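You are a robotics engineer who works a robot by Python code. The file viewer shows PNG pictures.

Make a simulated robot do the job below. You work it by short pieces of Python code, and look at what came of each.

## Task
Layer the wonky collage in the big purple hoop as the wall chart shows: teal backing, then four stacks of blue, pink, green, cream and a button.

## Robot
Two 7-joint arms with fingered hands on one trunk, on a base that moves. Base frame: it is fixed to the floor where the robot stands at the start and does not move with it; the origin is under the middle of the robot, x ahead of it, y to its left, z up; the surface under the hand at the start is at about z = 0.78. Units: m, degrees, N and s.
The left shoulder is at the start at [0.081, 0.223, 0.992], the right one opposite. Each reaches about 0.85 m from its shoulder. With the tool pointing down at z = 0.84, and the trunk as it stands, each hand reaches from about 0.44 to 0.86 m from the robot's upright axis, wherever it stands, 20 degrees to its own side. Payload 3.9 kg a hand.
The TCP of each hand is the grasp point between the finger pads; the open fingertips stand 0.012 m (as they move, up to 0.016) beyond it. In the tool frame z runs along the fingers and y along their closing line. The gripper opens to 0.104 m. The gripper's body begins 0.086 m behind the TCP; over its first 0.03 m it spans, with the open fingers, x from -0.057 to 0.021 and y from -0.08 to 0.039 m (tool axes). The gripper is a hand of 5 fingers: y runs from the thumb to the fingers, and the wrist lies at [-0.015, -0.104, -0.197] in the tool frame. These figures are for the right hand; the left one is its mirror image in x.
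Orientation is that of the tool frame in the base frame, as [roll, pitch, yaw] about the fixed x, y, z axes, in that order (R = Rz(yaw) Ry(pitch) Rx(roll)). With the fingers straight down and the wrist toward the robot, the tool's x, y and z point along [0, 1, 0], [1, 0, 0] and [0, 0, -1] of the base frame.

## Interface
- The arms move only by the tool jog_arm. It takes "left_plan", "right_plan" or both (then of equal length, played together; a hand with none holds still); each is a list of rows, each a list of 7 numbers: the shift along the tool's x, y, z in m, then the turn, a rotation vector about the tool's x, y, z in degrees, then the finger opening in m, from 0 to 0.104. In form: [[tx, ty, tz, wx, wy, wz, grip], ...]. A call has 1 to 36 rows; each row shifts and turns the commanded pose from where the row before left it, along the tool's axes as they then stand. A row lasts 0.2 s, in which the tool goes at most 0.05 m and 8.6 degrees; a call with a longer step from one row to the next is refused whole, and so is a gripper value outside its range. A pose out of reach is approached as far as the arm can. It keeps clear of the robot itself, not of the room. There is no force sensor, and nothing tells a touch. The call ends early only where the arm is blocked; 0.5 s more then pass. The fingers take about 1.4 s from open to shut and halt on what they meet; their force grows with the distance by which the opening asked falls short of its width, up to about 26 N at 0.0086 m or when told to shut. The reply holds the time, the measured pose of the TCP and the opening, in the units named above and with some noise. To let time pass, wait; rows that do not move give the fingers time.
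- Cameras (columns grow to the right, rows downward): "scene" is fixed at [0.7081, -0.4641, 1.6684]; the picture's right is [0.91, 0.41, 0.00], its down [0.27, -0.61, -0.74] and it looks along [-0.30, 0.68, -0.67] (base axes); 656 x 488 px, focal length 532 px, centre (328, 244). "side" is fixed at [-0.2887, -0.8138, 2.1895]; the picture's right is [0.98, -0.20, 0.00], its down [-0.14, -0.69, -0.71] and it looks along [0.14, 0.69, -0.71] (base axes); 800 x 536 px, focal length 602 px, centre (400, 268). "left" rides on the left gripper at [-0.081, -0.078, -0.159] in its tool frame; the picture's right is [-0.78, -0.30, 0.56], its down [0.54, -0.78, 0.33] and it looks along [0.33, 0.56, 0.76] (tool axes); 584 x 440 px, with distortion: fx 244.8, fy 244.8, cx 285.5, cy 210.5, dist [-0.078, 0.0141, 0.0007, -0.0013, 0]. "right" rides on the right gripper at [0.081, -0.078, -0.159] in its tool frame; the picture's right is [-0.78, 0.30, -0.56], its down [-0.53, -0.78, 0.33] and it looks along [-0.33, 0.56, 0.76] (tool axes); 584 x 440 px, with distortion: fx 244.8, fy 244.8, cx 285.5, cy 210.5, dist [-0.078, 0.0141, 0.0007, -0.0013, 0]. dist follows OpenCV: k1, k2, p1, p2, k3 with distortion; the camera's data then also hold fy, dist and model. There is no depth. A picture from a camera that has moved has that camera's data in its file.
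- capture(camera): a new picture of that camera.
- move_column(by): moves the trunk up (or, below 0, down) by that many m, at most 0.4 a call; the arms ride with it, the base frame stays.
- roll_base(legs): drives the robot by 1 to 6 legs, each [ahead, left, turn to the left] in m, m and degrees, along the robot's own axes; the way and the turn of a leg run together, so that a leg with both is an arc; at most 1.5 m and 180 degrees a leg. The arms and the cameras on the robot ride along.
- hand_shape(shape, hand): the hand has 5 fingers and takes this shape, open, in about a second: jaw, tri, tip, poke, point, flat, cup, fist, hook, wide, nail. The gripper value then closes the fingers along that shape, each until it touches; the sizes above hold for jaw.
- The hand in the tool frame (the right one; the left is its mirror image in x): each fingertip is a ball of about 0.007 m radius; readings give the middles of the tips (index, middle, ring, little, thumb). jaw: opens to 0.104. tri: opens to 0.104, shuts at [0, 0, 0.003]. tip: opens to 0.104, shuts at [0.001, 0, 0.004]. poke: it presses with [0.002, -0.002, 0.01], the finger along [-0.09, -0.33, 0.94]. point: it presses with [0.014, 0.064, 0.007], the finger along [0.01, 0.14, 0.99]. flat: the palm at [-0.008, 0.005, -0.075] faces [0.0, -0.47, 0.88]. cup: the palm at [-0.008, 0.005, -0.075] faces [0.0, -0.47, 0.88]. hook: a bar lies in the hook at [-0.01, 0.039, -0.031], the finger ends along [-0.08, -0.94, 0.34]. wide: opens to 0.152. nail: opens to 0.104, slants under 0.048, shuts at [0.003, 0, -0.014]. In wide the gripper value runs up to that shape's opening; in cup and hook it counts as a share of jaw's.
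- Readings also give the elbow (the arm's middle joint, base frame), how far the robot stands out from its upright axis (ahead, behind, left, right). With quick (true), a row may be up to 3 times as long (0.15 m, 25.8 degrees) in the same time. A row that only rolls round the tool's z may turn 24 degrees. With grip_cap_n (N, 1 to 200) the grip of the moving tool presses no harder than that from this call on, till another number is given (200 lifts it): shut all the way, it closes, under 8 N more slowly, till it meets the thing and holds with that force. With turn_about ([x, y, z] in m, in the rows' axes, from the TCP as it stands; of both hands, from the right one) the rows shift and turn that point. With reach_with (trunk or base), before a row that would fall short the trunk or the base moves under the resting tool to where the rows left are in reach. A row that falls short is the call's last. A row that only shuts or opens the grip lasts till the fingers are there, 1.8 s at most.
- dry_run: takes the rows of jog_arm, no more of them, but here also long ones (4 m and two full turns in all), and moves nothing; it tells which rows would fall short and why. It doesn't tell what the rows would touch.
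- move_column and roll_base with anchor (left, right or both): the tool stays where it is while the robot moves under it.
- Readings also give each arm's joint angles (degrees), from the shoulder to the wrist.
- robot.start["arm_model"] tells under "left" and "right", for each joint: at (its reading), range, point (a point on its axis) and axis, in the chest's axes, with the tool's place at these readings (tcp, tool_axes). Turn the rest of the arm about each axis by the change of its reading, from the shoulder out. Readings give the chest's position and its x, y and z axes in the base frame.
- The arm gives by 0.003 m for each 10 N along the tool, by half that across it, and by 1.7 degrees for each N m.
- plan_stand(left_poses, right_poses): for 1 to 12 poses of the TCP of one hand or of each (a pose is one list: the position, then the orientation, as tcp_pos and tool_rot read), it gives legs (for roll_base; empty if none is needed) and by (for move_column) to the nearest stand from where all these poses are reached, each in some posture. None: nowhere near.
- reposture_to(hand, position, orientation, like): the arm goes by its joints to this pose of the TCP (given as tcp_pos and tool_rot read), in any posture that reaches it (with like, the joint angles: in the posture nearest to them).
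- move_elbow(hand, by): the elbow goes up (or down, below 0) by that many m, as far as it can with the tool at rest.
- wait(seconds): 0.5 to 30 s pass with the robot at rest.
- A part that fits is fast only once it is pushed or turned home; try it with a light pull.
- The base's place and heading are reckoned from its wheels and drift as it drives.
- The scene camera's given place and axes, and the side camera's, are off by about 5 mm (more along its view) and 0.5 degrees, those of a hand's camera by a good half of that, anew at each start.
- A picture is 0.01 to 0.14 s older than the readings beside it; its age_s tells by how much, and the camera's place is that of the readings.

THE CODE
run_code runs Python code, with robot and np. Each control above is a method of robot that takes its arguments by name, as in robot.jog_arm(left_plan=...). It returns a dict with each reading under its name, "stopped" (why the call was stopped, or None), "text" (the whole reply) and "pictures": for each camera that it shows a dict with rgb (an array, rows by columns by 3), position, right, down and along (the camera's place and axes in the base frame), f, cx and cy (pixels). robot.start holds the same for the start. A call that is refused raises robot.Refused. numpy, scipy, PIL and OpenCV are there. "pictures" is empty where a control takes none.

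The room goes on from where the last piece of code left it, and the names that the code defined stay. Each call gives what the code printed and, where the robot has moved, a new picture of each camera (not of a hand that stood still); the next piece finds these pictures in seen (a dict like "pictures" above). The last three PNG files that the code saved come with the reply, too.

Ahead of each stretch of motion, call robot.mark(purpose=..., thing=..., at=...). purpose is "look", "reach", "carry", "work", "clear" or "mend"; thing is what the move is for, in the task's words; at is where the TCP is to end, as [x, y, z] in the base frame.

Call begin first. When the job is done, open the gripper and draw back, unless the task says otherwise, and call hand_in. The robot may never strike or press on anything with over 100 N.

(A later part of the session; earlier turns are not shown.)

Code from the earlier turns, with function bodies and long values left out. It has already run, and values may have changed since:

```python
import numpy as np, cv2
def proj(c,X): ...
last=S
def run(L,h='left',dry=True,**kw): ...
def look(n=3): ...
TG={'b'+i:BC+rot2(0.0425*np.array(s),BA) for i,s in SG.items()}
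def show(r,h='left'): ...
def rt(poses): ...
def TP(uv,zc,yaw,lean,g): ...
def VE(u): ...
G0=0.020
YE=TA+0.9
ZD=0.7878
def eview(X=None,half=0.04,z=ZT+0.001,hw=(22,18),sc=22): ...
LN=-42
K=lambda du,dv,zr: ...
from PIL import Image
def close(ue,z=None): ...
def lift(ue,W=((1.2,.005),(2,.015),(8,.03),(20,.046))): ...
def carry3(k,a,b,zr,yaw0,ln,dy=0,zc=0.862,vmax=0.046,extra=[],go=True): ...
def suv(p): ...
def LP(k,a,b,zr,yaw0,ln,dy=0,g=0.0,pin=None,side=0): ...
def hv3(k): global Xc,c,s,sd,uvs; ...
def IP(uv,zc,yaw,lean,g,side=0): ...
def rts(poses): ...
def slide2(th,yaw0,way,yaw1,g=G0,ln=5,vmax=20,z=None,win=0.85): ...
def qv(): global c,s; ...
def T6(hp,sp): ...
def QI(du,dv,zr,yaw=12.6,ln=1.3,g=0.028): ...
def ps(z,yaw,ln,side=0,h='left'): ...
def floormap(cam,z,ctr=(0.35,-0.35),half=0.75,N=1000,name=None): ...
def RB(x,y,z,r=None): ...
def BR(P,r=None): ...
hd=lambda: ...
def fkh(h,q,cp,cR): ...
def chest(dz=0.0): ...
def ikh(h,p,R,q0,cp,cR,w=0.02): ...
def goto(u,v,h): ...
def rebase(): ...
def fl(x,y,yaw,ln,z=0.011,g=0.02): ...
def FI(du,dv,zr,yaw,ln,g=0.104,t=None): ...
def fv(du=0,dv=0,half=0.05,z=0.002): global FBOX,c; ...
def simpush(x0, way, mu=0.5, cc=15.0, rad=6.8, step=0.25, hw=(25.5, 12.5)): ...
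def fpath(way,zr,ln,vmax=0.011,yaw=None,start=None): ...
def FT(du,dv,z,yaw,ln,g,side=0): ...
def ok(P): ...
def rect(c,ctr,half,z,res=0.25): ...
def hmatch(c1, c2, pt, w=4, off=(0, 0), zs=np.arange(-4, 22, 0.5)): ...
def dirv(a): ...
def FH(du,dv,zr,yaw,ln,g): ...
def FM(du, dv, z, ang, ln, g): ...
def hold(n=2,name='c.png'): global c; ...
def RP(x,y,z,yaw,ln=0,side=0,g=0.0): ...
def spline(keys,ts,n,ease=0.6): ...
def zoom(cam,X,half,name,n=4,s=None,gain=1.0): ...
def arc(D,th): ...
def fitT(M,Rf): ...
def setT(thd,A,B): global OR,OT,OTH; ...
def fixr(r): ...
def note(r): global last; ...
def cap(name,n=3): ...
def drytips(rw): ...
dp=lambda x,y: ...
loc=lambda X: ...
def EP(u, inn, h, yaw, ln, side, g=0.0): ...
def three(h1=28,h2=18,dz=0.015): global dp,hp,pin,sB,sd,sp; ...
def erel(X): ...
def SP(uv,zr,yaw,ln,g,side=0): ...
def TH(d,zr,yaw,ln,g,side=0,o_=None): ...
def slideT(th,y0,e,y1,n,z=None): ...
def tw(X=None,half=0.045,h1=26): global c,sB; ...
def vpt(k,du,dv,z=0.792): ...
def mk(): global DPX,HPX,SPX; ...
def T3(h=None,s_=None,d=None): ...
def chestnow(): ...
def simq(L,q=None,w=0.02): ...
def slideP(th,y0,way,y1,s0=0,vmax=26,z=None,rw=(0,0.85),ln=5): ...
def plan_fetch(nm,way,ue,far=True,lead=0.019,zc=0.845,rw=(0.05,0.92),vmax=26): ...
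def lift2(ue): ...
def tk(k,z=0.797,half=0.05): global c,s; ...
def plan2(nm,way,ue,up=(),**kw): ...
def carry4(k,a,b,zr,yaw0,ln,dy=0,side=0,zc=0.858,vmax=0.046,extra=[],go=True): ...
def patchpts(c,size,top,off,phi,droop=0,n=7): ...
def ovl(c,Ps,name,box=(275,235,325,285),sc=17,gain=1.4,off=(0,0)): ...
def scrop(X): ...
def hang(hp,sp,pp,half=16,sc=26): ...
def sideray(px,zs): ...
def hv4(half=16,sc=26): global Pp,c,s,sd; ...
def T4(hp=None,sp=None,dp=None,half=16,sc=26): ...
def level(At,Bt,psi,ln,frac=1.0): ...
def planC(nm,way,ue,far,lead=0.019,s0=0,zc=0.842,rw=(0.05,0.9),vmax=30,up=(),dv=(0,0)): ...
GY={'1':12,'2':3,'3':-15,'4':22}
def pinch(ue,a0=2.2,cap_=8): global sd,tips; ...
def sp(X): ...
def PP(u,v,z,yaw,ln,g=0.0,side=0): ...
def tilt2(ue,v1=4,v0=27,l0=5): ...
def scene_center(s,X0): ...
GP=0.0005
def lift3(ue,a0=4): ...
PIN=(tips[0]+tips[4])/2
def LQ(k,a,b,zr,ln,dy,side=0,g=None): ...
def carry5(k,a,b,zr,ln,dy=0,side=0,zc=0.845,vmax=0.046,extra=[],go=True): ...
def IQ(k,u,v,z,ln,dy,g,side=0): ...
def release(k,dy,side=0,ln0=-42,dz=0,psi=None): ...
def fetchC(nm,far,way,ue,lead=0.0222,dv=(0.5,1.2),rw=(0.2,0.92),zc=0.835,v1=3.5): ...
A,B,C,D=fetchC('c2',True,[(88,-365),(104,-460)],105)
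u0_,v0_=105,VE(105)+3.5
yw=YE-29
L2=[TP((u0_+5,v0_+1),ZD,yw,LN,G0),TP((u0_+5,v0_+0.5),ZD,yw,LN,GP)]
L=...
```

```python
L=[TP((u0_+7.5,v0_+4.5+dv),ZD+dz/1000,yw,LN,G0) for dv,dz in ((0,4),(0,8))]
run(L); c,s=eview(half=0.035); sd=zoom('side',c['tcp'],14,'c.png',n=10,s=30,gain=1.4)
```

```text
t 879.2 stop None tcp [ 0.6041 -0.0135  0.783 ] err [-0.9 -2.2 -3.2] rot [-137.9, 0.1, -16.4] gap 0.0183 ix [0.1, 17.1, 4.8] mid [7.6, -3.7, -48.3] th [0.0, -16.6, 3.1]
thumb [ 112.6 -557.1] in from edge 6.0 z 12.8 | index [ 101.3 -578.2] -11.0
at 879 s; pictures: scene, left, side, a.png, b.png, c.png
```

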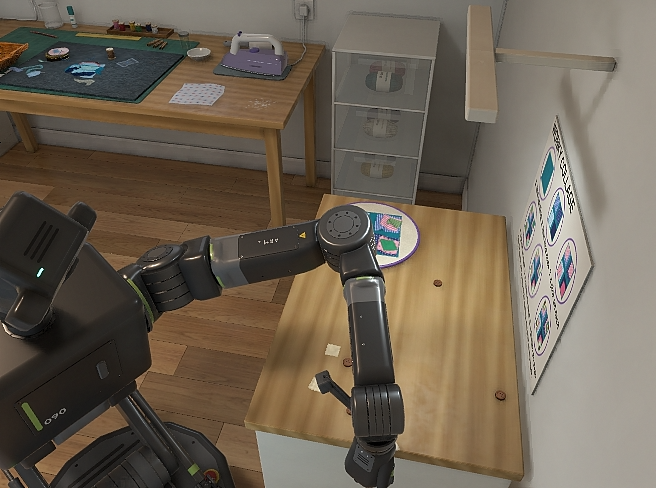

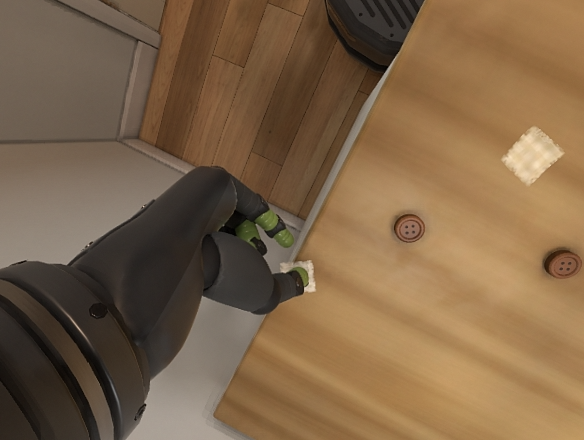

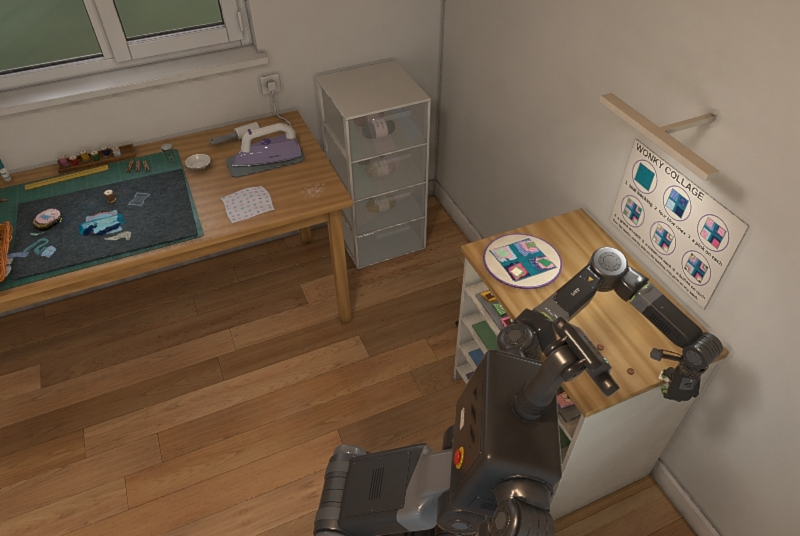

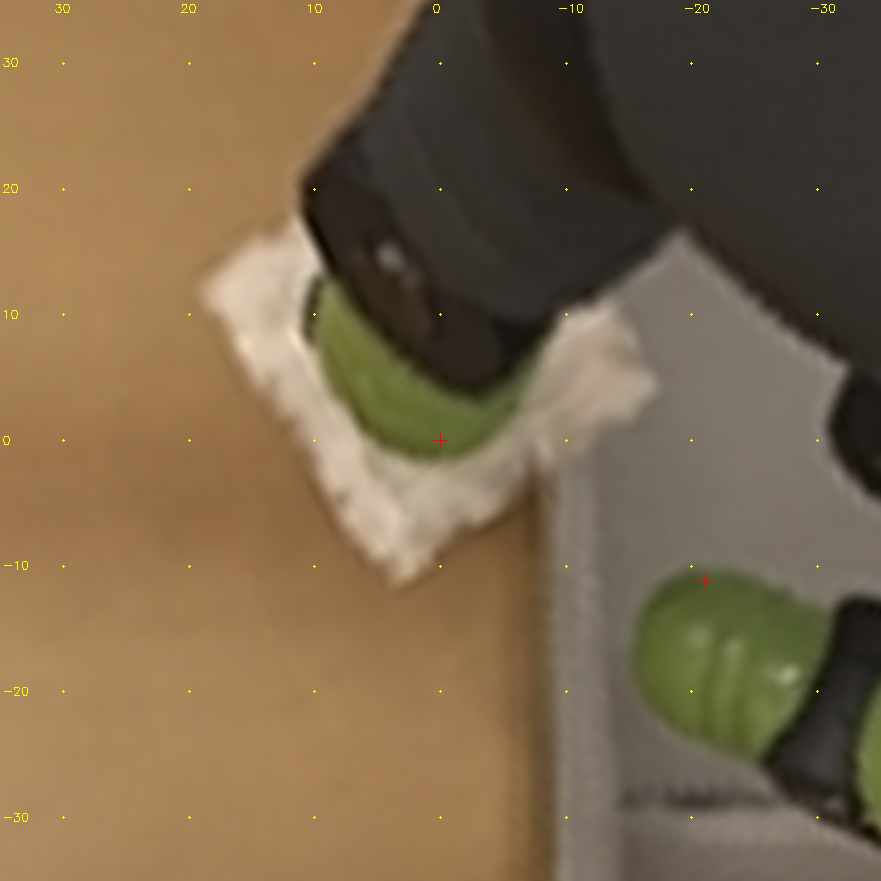

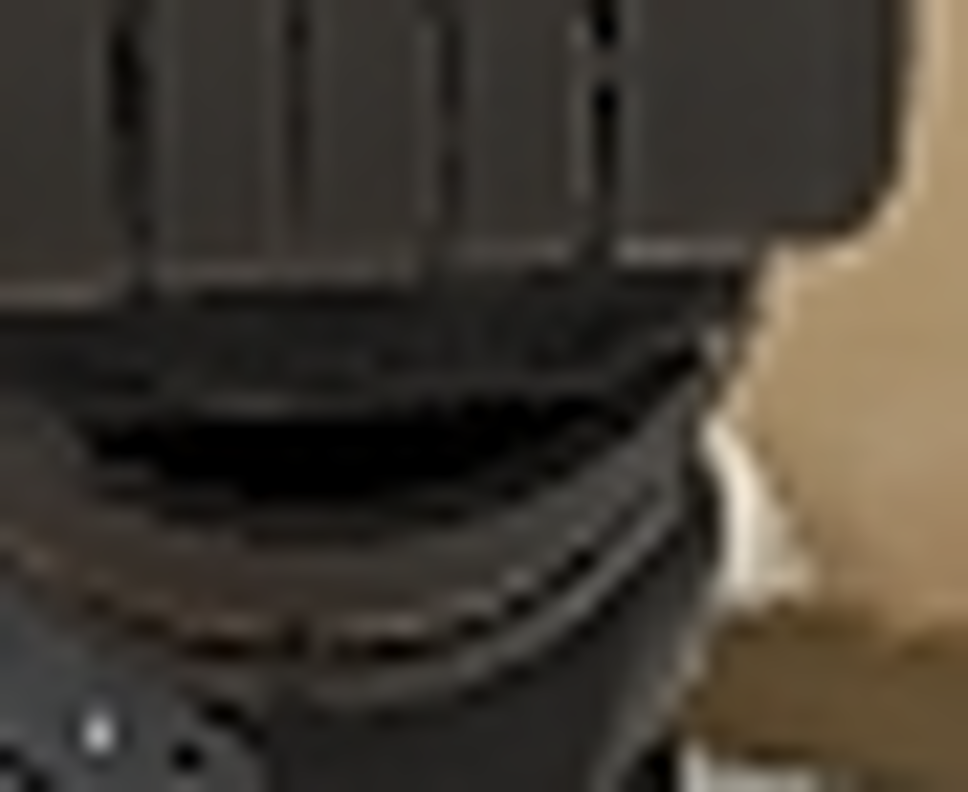

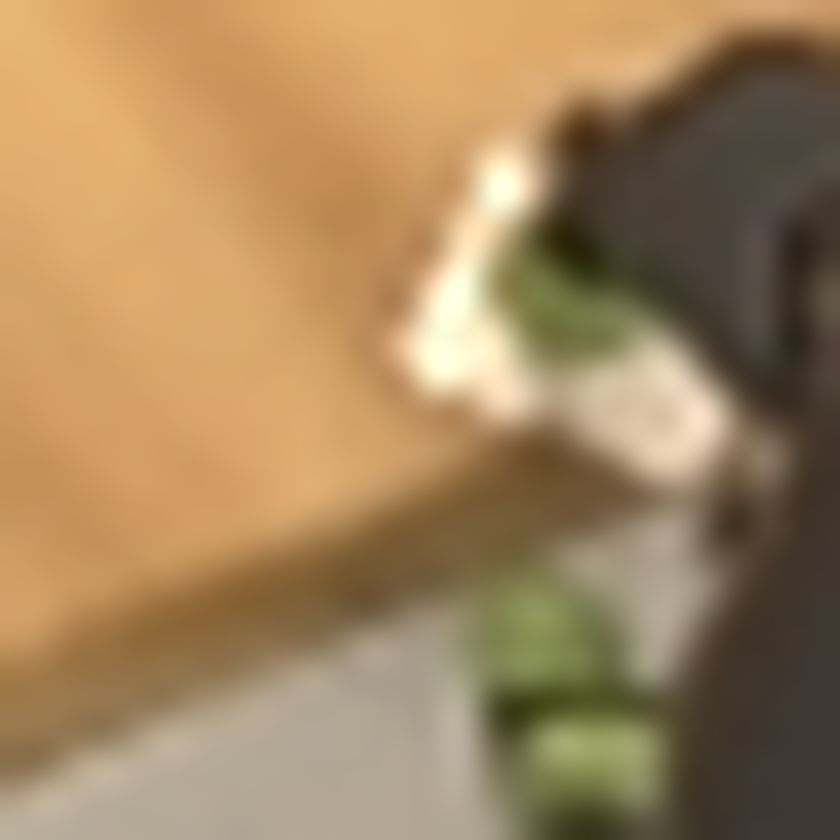

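```python
y0_,yw=yw,YE+34.5
L=[TP((u0_+7.5+7.0*t,v0_+4.5+2.2*t),ZD+dz/1000,y0_+(yw-y0_)*t,LN,G0) for t,dz in zip(np.arange(1,9)/8,(10,11,11,11,11,10,8,5))]+[TP((u0_+14.5,v0_+6.7),ZD,yw,LN,G0)]
print(simq(L)[-1]); run(L); c,s=eview(half=0.035)
```

```text
(array([ 122.,   47., -118.,   79.,  105.,  -83.,    4.]), np.float64(0.0), (106, -10), np.float64(1.055))
t 881.3 stop None tcp [ 0.6274 -0.0063  0.7774] err [ 0.5 -2.8 -0.8] rot [-138.0, -0.2, 47.3] gap 0.0188 ix [0.1, 17.1, 4.8] mid [7.6, -3.7, -48.3] th [-0.6, -18.5, 2.5]
thumb [ 119.2 -554.7] in from edge 8.3 z 8.3 | index [ 134.3 -574.5] -17.2
at 881 s; pictures: scene, left, side, a.png, b.png
```

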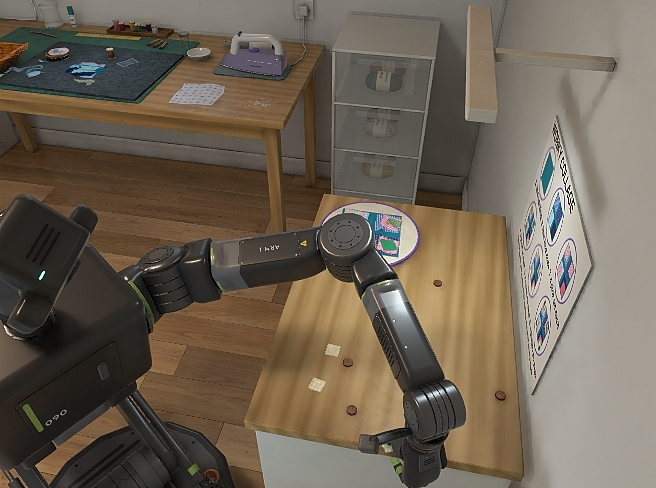

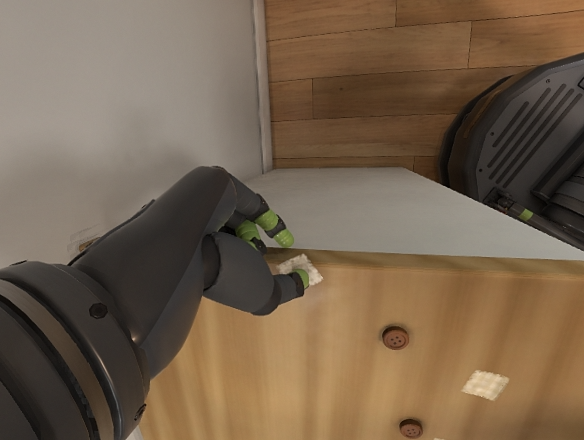

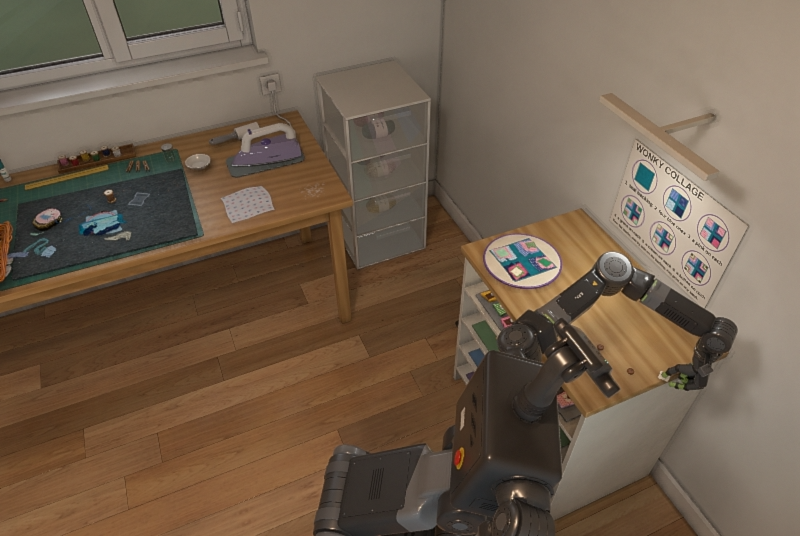

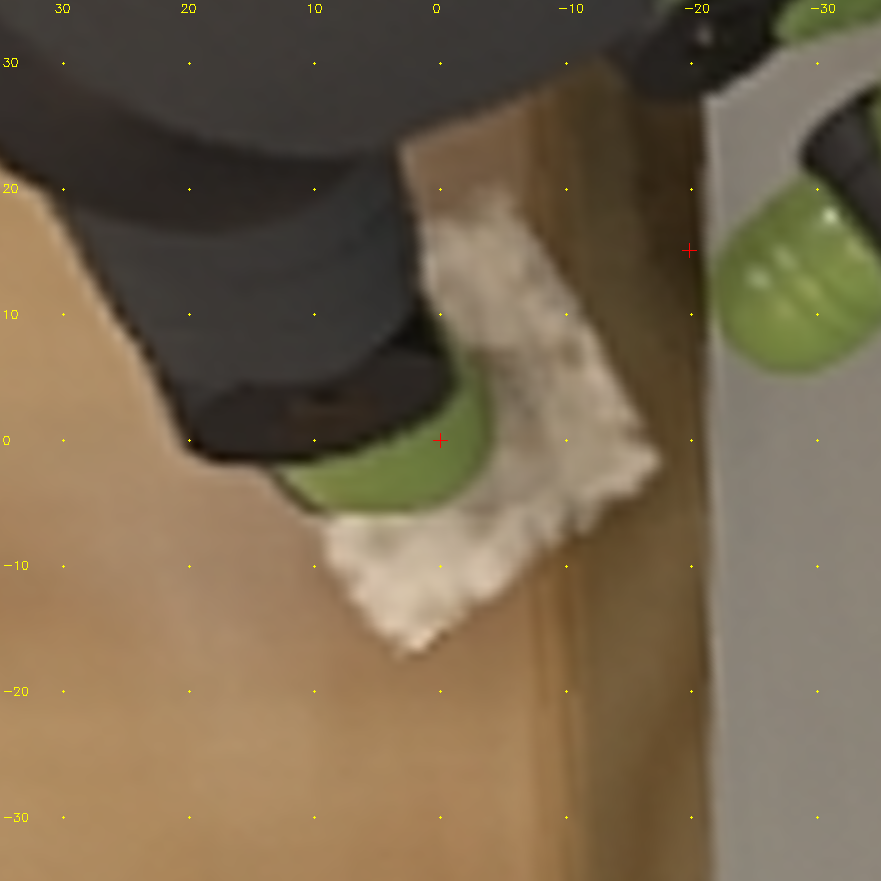

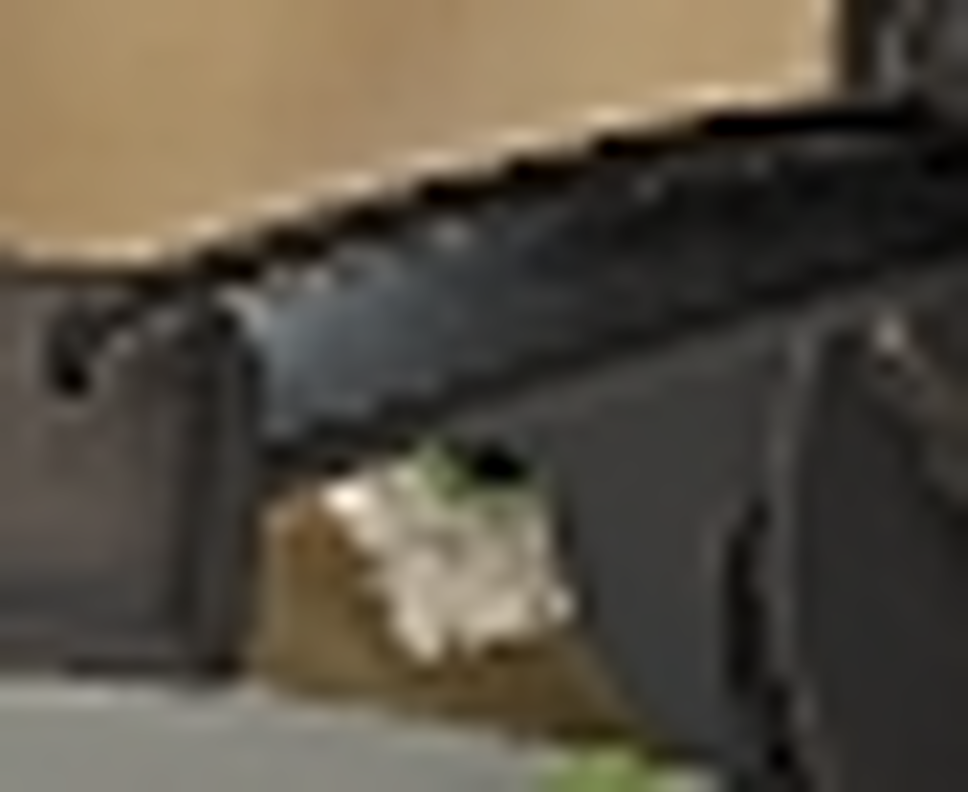

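```python
uu,vv=u0_+15,v0_-1.0
robot.mark(purpose='reach',thing='cream patch, pinched at the table edge',at=[float(v) for v in TP((uu,vv),ZD,yw,LN,GP)[0]])
run([TP((uu,vv+a),ZD,yw,LN,g) for a,g in ((3.5,0.02),(0,0.02),(0,0.014),(0,0.007),(0,GP),(0,GP))],grip_cap_n=4)
def settle(t=2.5):
    r=note(robot.wait(seconds=t)); show(r,'left'); T=np.array(last['left_fingertips']); print('tip distance',np.linalg.norm(T[0]-T[4])*1000)
settle(); hold(3); c,s=eview(half=0.035)
```

```text
t 882.9 stop None tcp [ 0.6249 -0.0097  0.7821] err [ 1.3 -3.7 -2.6] rot [-138.0, -0.2, 47.0] gap 0.0077 ix [-1.9, 3.9, 3.5] mid [7.6, -3.7, -48.3] th [0.2, -15.4, 2.3]
t 885.8 stop None tcp [ 0.6248 -0.0099  0.7822] err [ 1.2 -3.9 -2.5] rot [-138.0, -0.2, 47.0] gap 0.0008 ix [-2.6, 0.8, 3.7] mid [8.5, -3.0, -54.9] th [0.2, -12.3, 3.3]
tip distance 13.401865541781861
thumb [ 118.3 -561.1] in from edge 1.9 z 7.7 | index [ 121.5 -570.4] -1.3
at 892 s; pictures: scene, left, side, c.png, a.png, b.png
```

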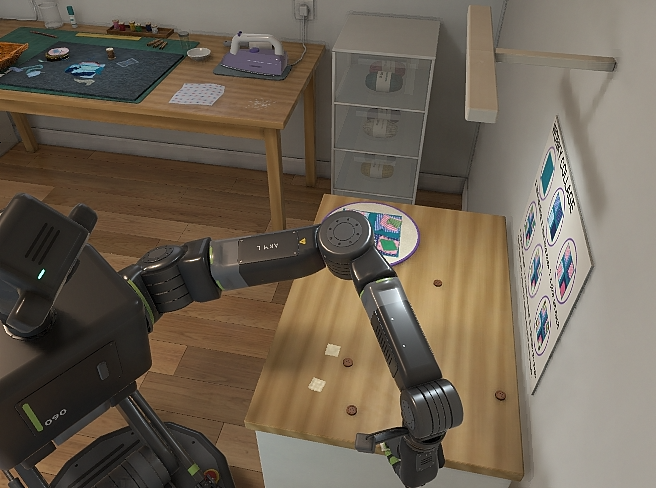

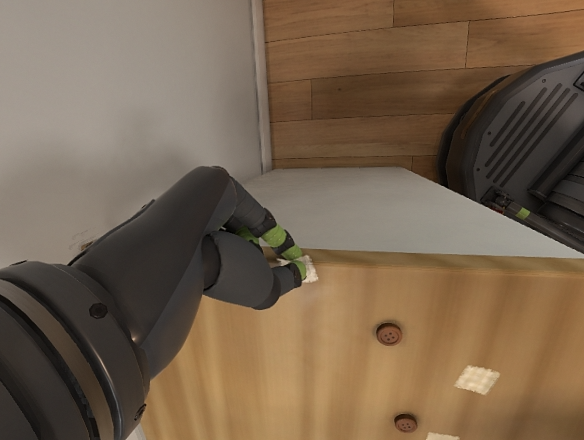

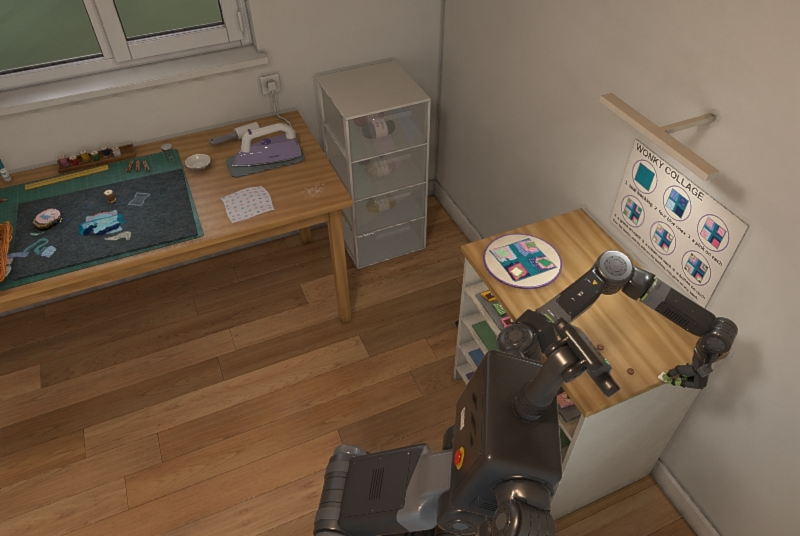

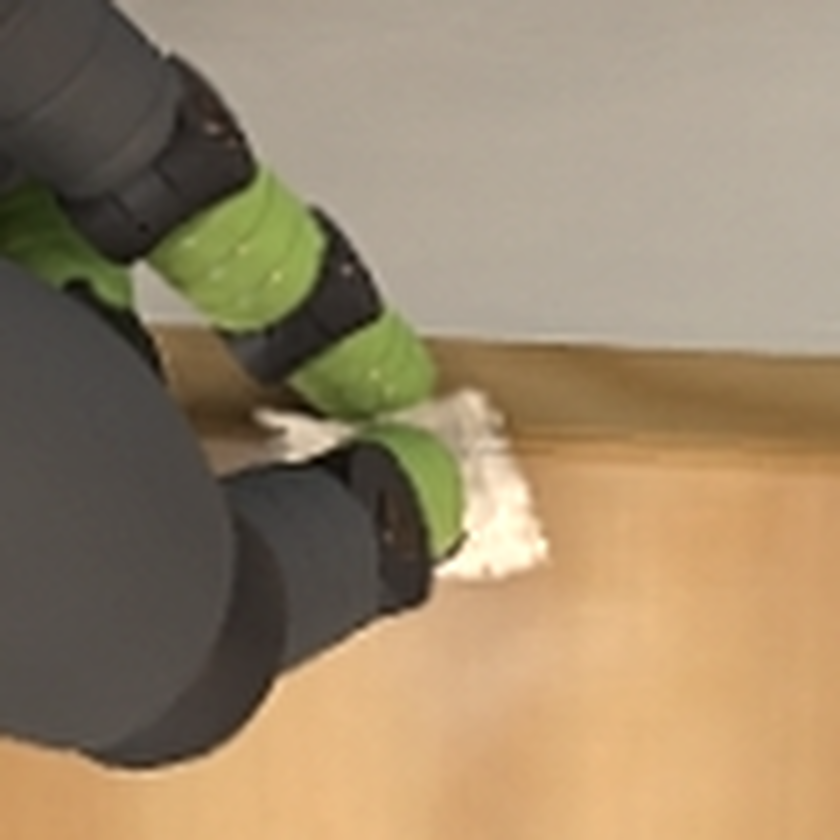

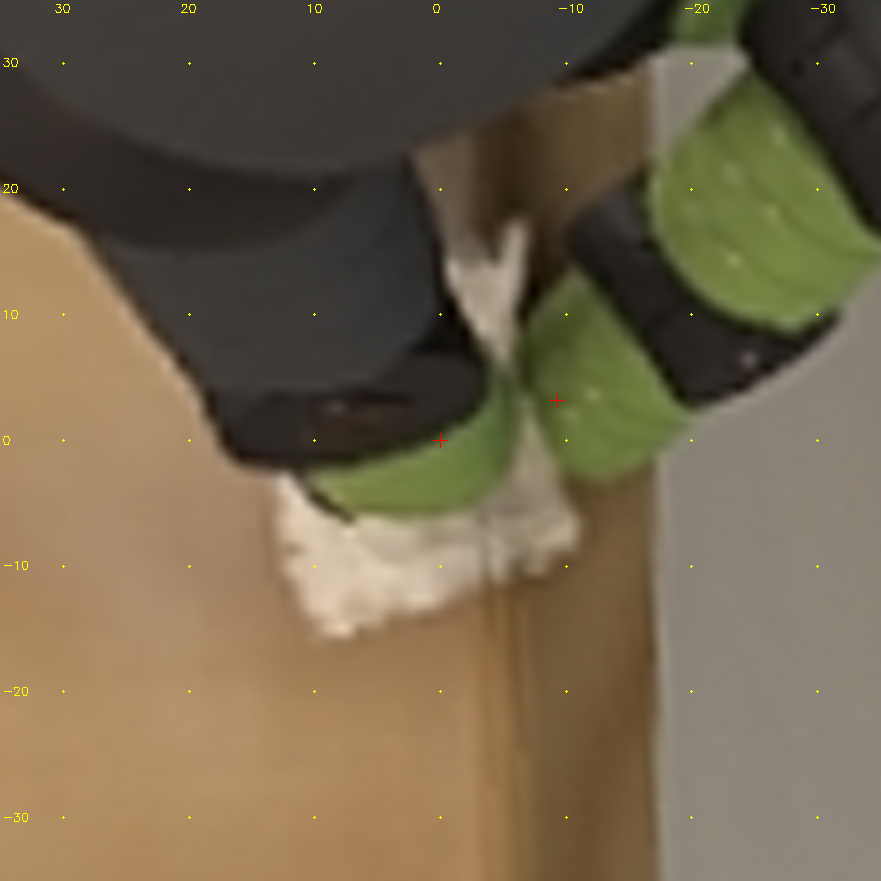

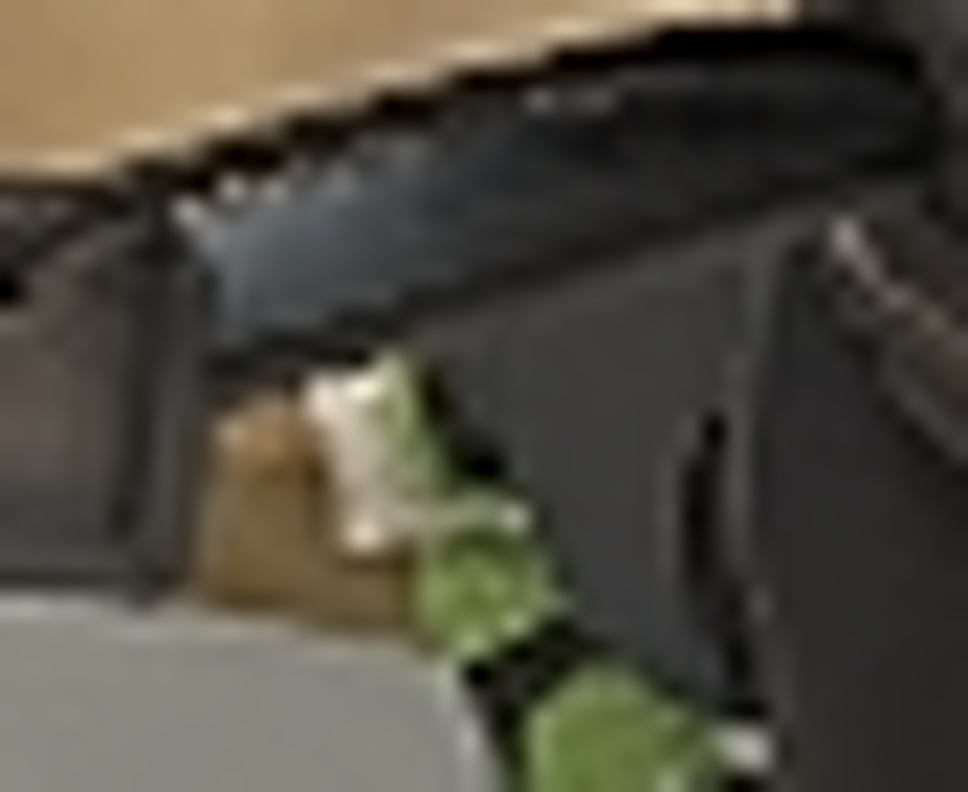

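```python
import inspect
k='c2'
L=[TP((uu,vv+a),ZD+dz,yw,LN,GP) for a,dz in ((0,.005),(1.5,.014),(8,.025),(20,.034))]
robot.mark(purpose='carry',thing='cream patch for the second stack',at=[float(x) for x in LQ(k,-8,-1,32,-42,8)[0]])
run(L); hv4()
T=np.array(last['left_fingertips']); print(T[[0,4]]*1000,np.linalg.norm(T[0]-T[4])*1000)
```

```text
t 894.1 stop None tcp [0.6197 0.0133 0.8162] err [ 0.1 -0.3 -2.5] rot [-138.0, -0.2, 47.0] gap 0.0001 ix [-1.6, 0.9, 3.9] mid [7.9, -2.7, -53.9] th [0.1, -13.2, 2.5]
[[ -1.6   0.9   3.9]
 [  0.1 -13.2   2.5]] 14.270949512909082
at 905 s; pictures: scene, left, side, c.png, a.png, b.png
```

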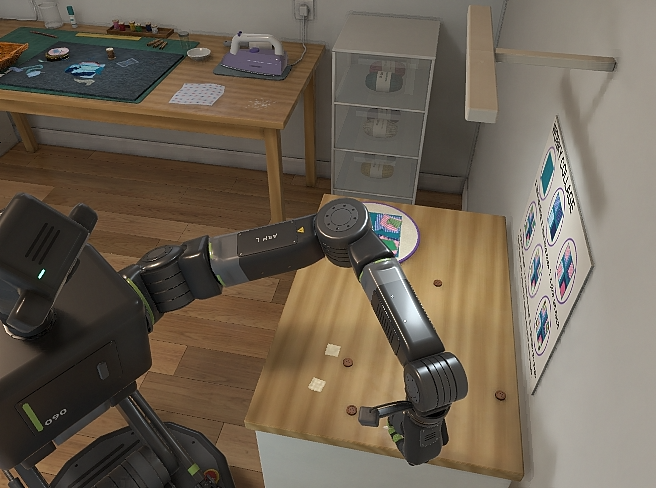

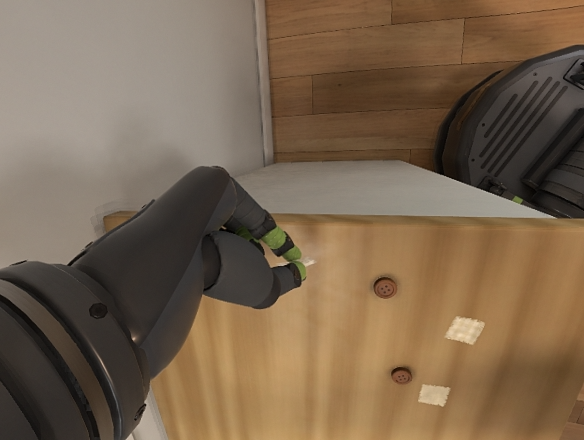

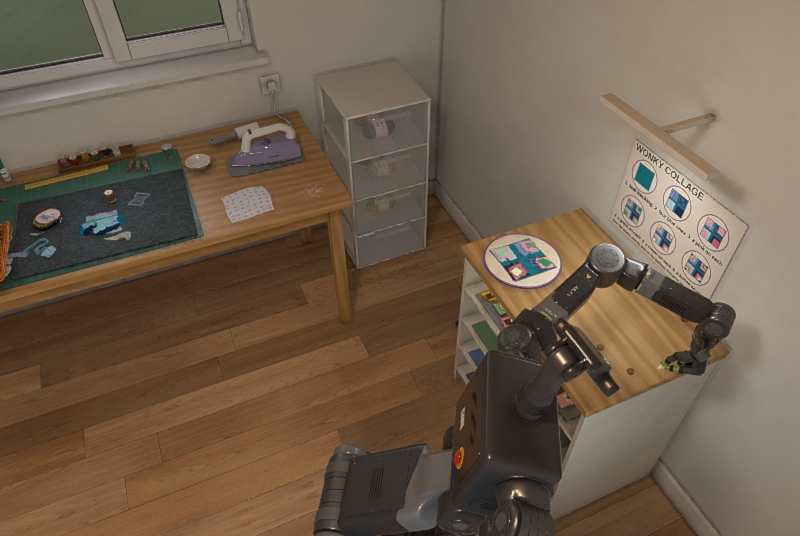

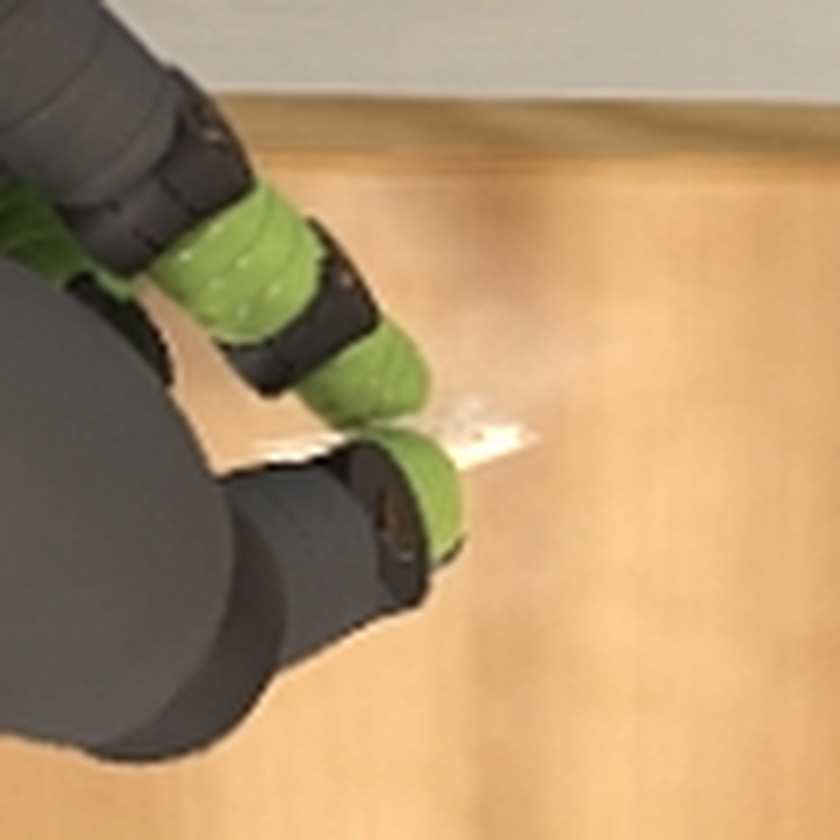

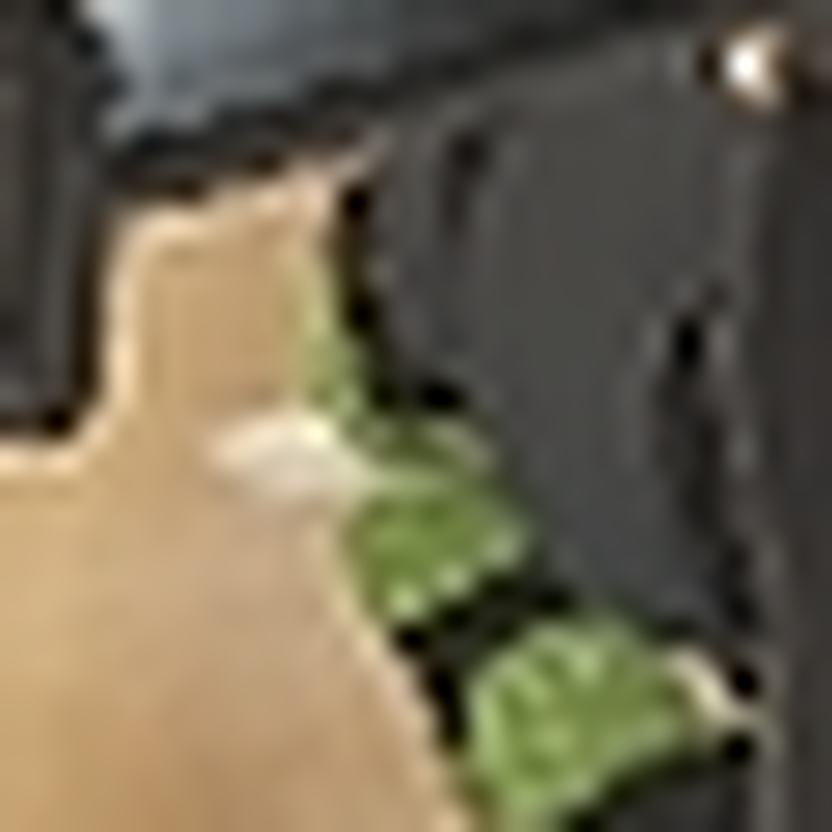

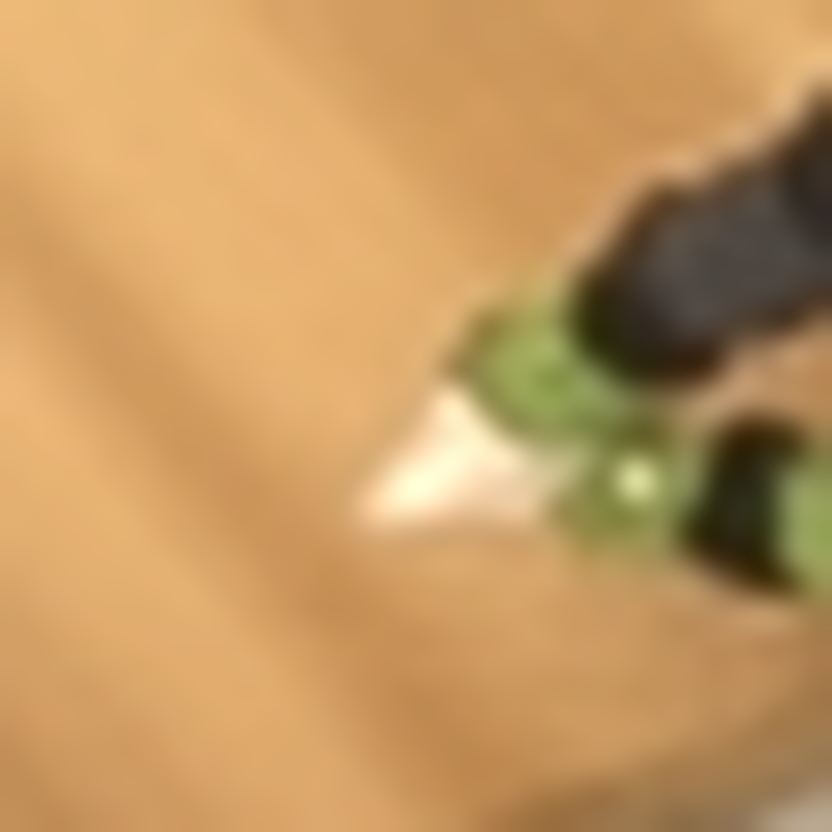

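```python
T4(hp=(538,436),sp=(205,452),dp=(352,522))
T4(hp=(538,436),dp=(352,522))
T4(hp=(255,450),sp=(755,718))
T4(hp=(470,400),sp=(330,500),dp=(530,525))
print(PIN,GY,TG)
```

```text
tool [-7.6  2.9 20.8] uvz [-12.9   5.3 -17.4] len 22.3 [[-2.5, -1.3], [-1.0, -0.6], [-0.1, 0.0]]
tool [-10.6  -0.   17.7] uvz [-15.5   3.6 -13.2] len 20.7 [[0.1, -0.5], [-0.0, -0.1]]
tool [35.6 34.2 38.6] uvz [ 29.   21.  -51.5] len 62.7 [[0.7, -7.7], [0.6, -4.5]]
tool [-8.1  4.   1.4] uvz [-5.4 -6.3 -3.7] len 9.1 [[-4.4, -2.0], [-1.8, 0.3], [-0.6, -0.7]]
[-0.0004  -0.00025  0.00265] {'1': 12, '2': 3, '3': -15, '4': 22} {'b1': array([-0.03951605, -0.03597761]), 'b2': array([-0.03847761,  0.04901605]), 'b3': array([0.03977689, 0.04422195]), 'b4': array([ 0.04022195, -0.04077689]), 'p1': array([-0.0505, -0.046 ]), 'p2': array([-0.0505,  0.0485]), 'p3': array([0.0485, 0.0465]), 'p4': array([ 0.0515, -0.0465]), 'g1': array([-0.0525, -0.0475]), 'g2': array([-0.052,  0.054]), 'g3': array([0.054, 0.052]), 'g4': array([ 0.0555, -0.0495]), 'c1': array([-0.05354047, -0.05037212]), 'c2': array([-0.05160193,  0.05239259]), 'c3': array([0.06144949, 0.04741421]), 'c4': array([ 0.05810358, -0.04710515])}
at 905 s; pictures: none, as the robot has not moved
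```

```python
c=look(12)
im=c['rgb'][235:285,265:330].astype(float)
br=im[...,2]/im[...,0]
a=cv2.resize(np.clip((br-0.42)/0.5*255,0,255).astype(np.uint8),None,fx=13,fy=13,interpolation=cv2.INTER_CUBIC)
b=cv2.resize(np.clip(im*1.1,0,255).astype(np.uint8),None,fx=13,fy=13,interpolation=cv2.INTER_CUBIC)
Image.fromarray(np.vstack([b,np.dstack([a]*3)])).save('a.png')
Pp=c['tcp']+c['R']@((c['tips'][0]+c['tips'][4])/2)
print((proj(c,Pp)-[265,235]+0.5)*13)
```

```text
[394.65371248 380.95345655]
at 915 s; pictures: a.png
```

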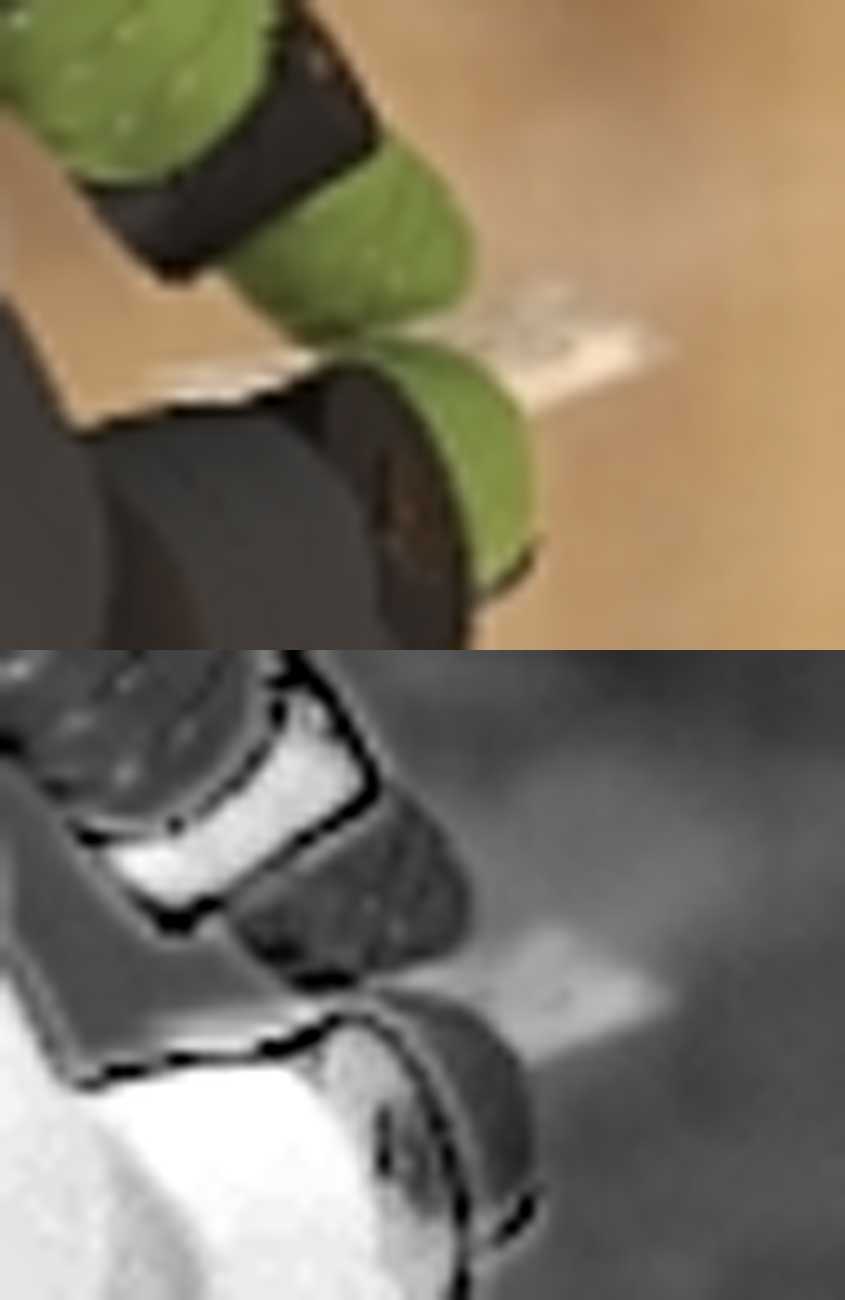

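```python
PIN=(c['tips'][0]+c['tips'][4])/2; print(PIN)
carry5(k,-8,-1,33,-42,8,0,vmax=0.042); hv3(k); hold(4)
T=np.array(last['left_fingertips']); print(np.linalg.norm(T[0]-T[4])*1000)
```

```text
[-0.00075 -0.00615  0.0032 ]
21 OK
t 924.8 stop None tcp [0.3251 0.5621 0.8213] err [ 1.6 -3.  -1. ] rot [-138.1, -0.1, 110.6] gap 0.0001 ix [-1.6, 0.9, 3.9] mid [7.9, -2.7, -53.9] th [-0.4, -11.5, 2.6]
tcp rel [ 0.  -2.6 30.6] [93.9, 111.4, -76.4, 45.9, 88.0, -99.5, -26.1]
pinch [-6.5 -4.4 32.4]
12.525573839150045
at 935 s; pictures: scene, left, side, a.png, b.png, c.png
```

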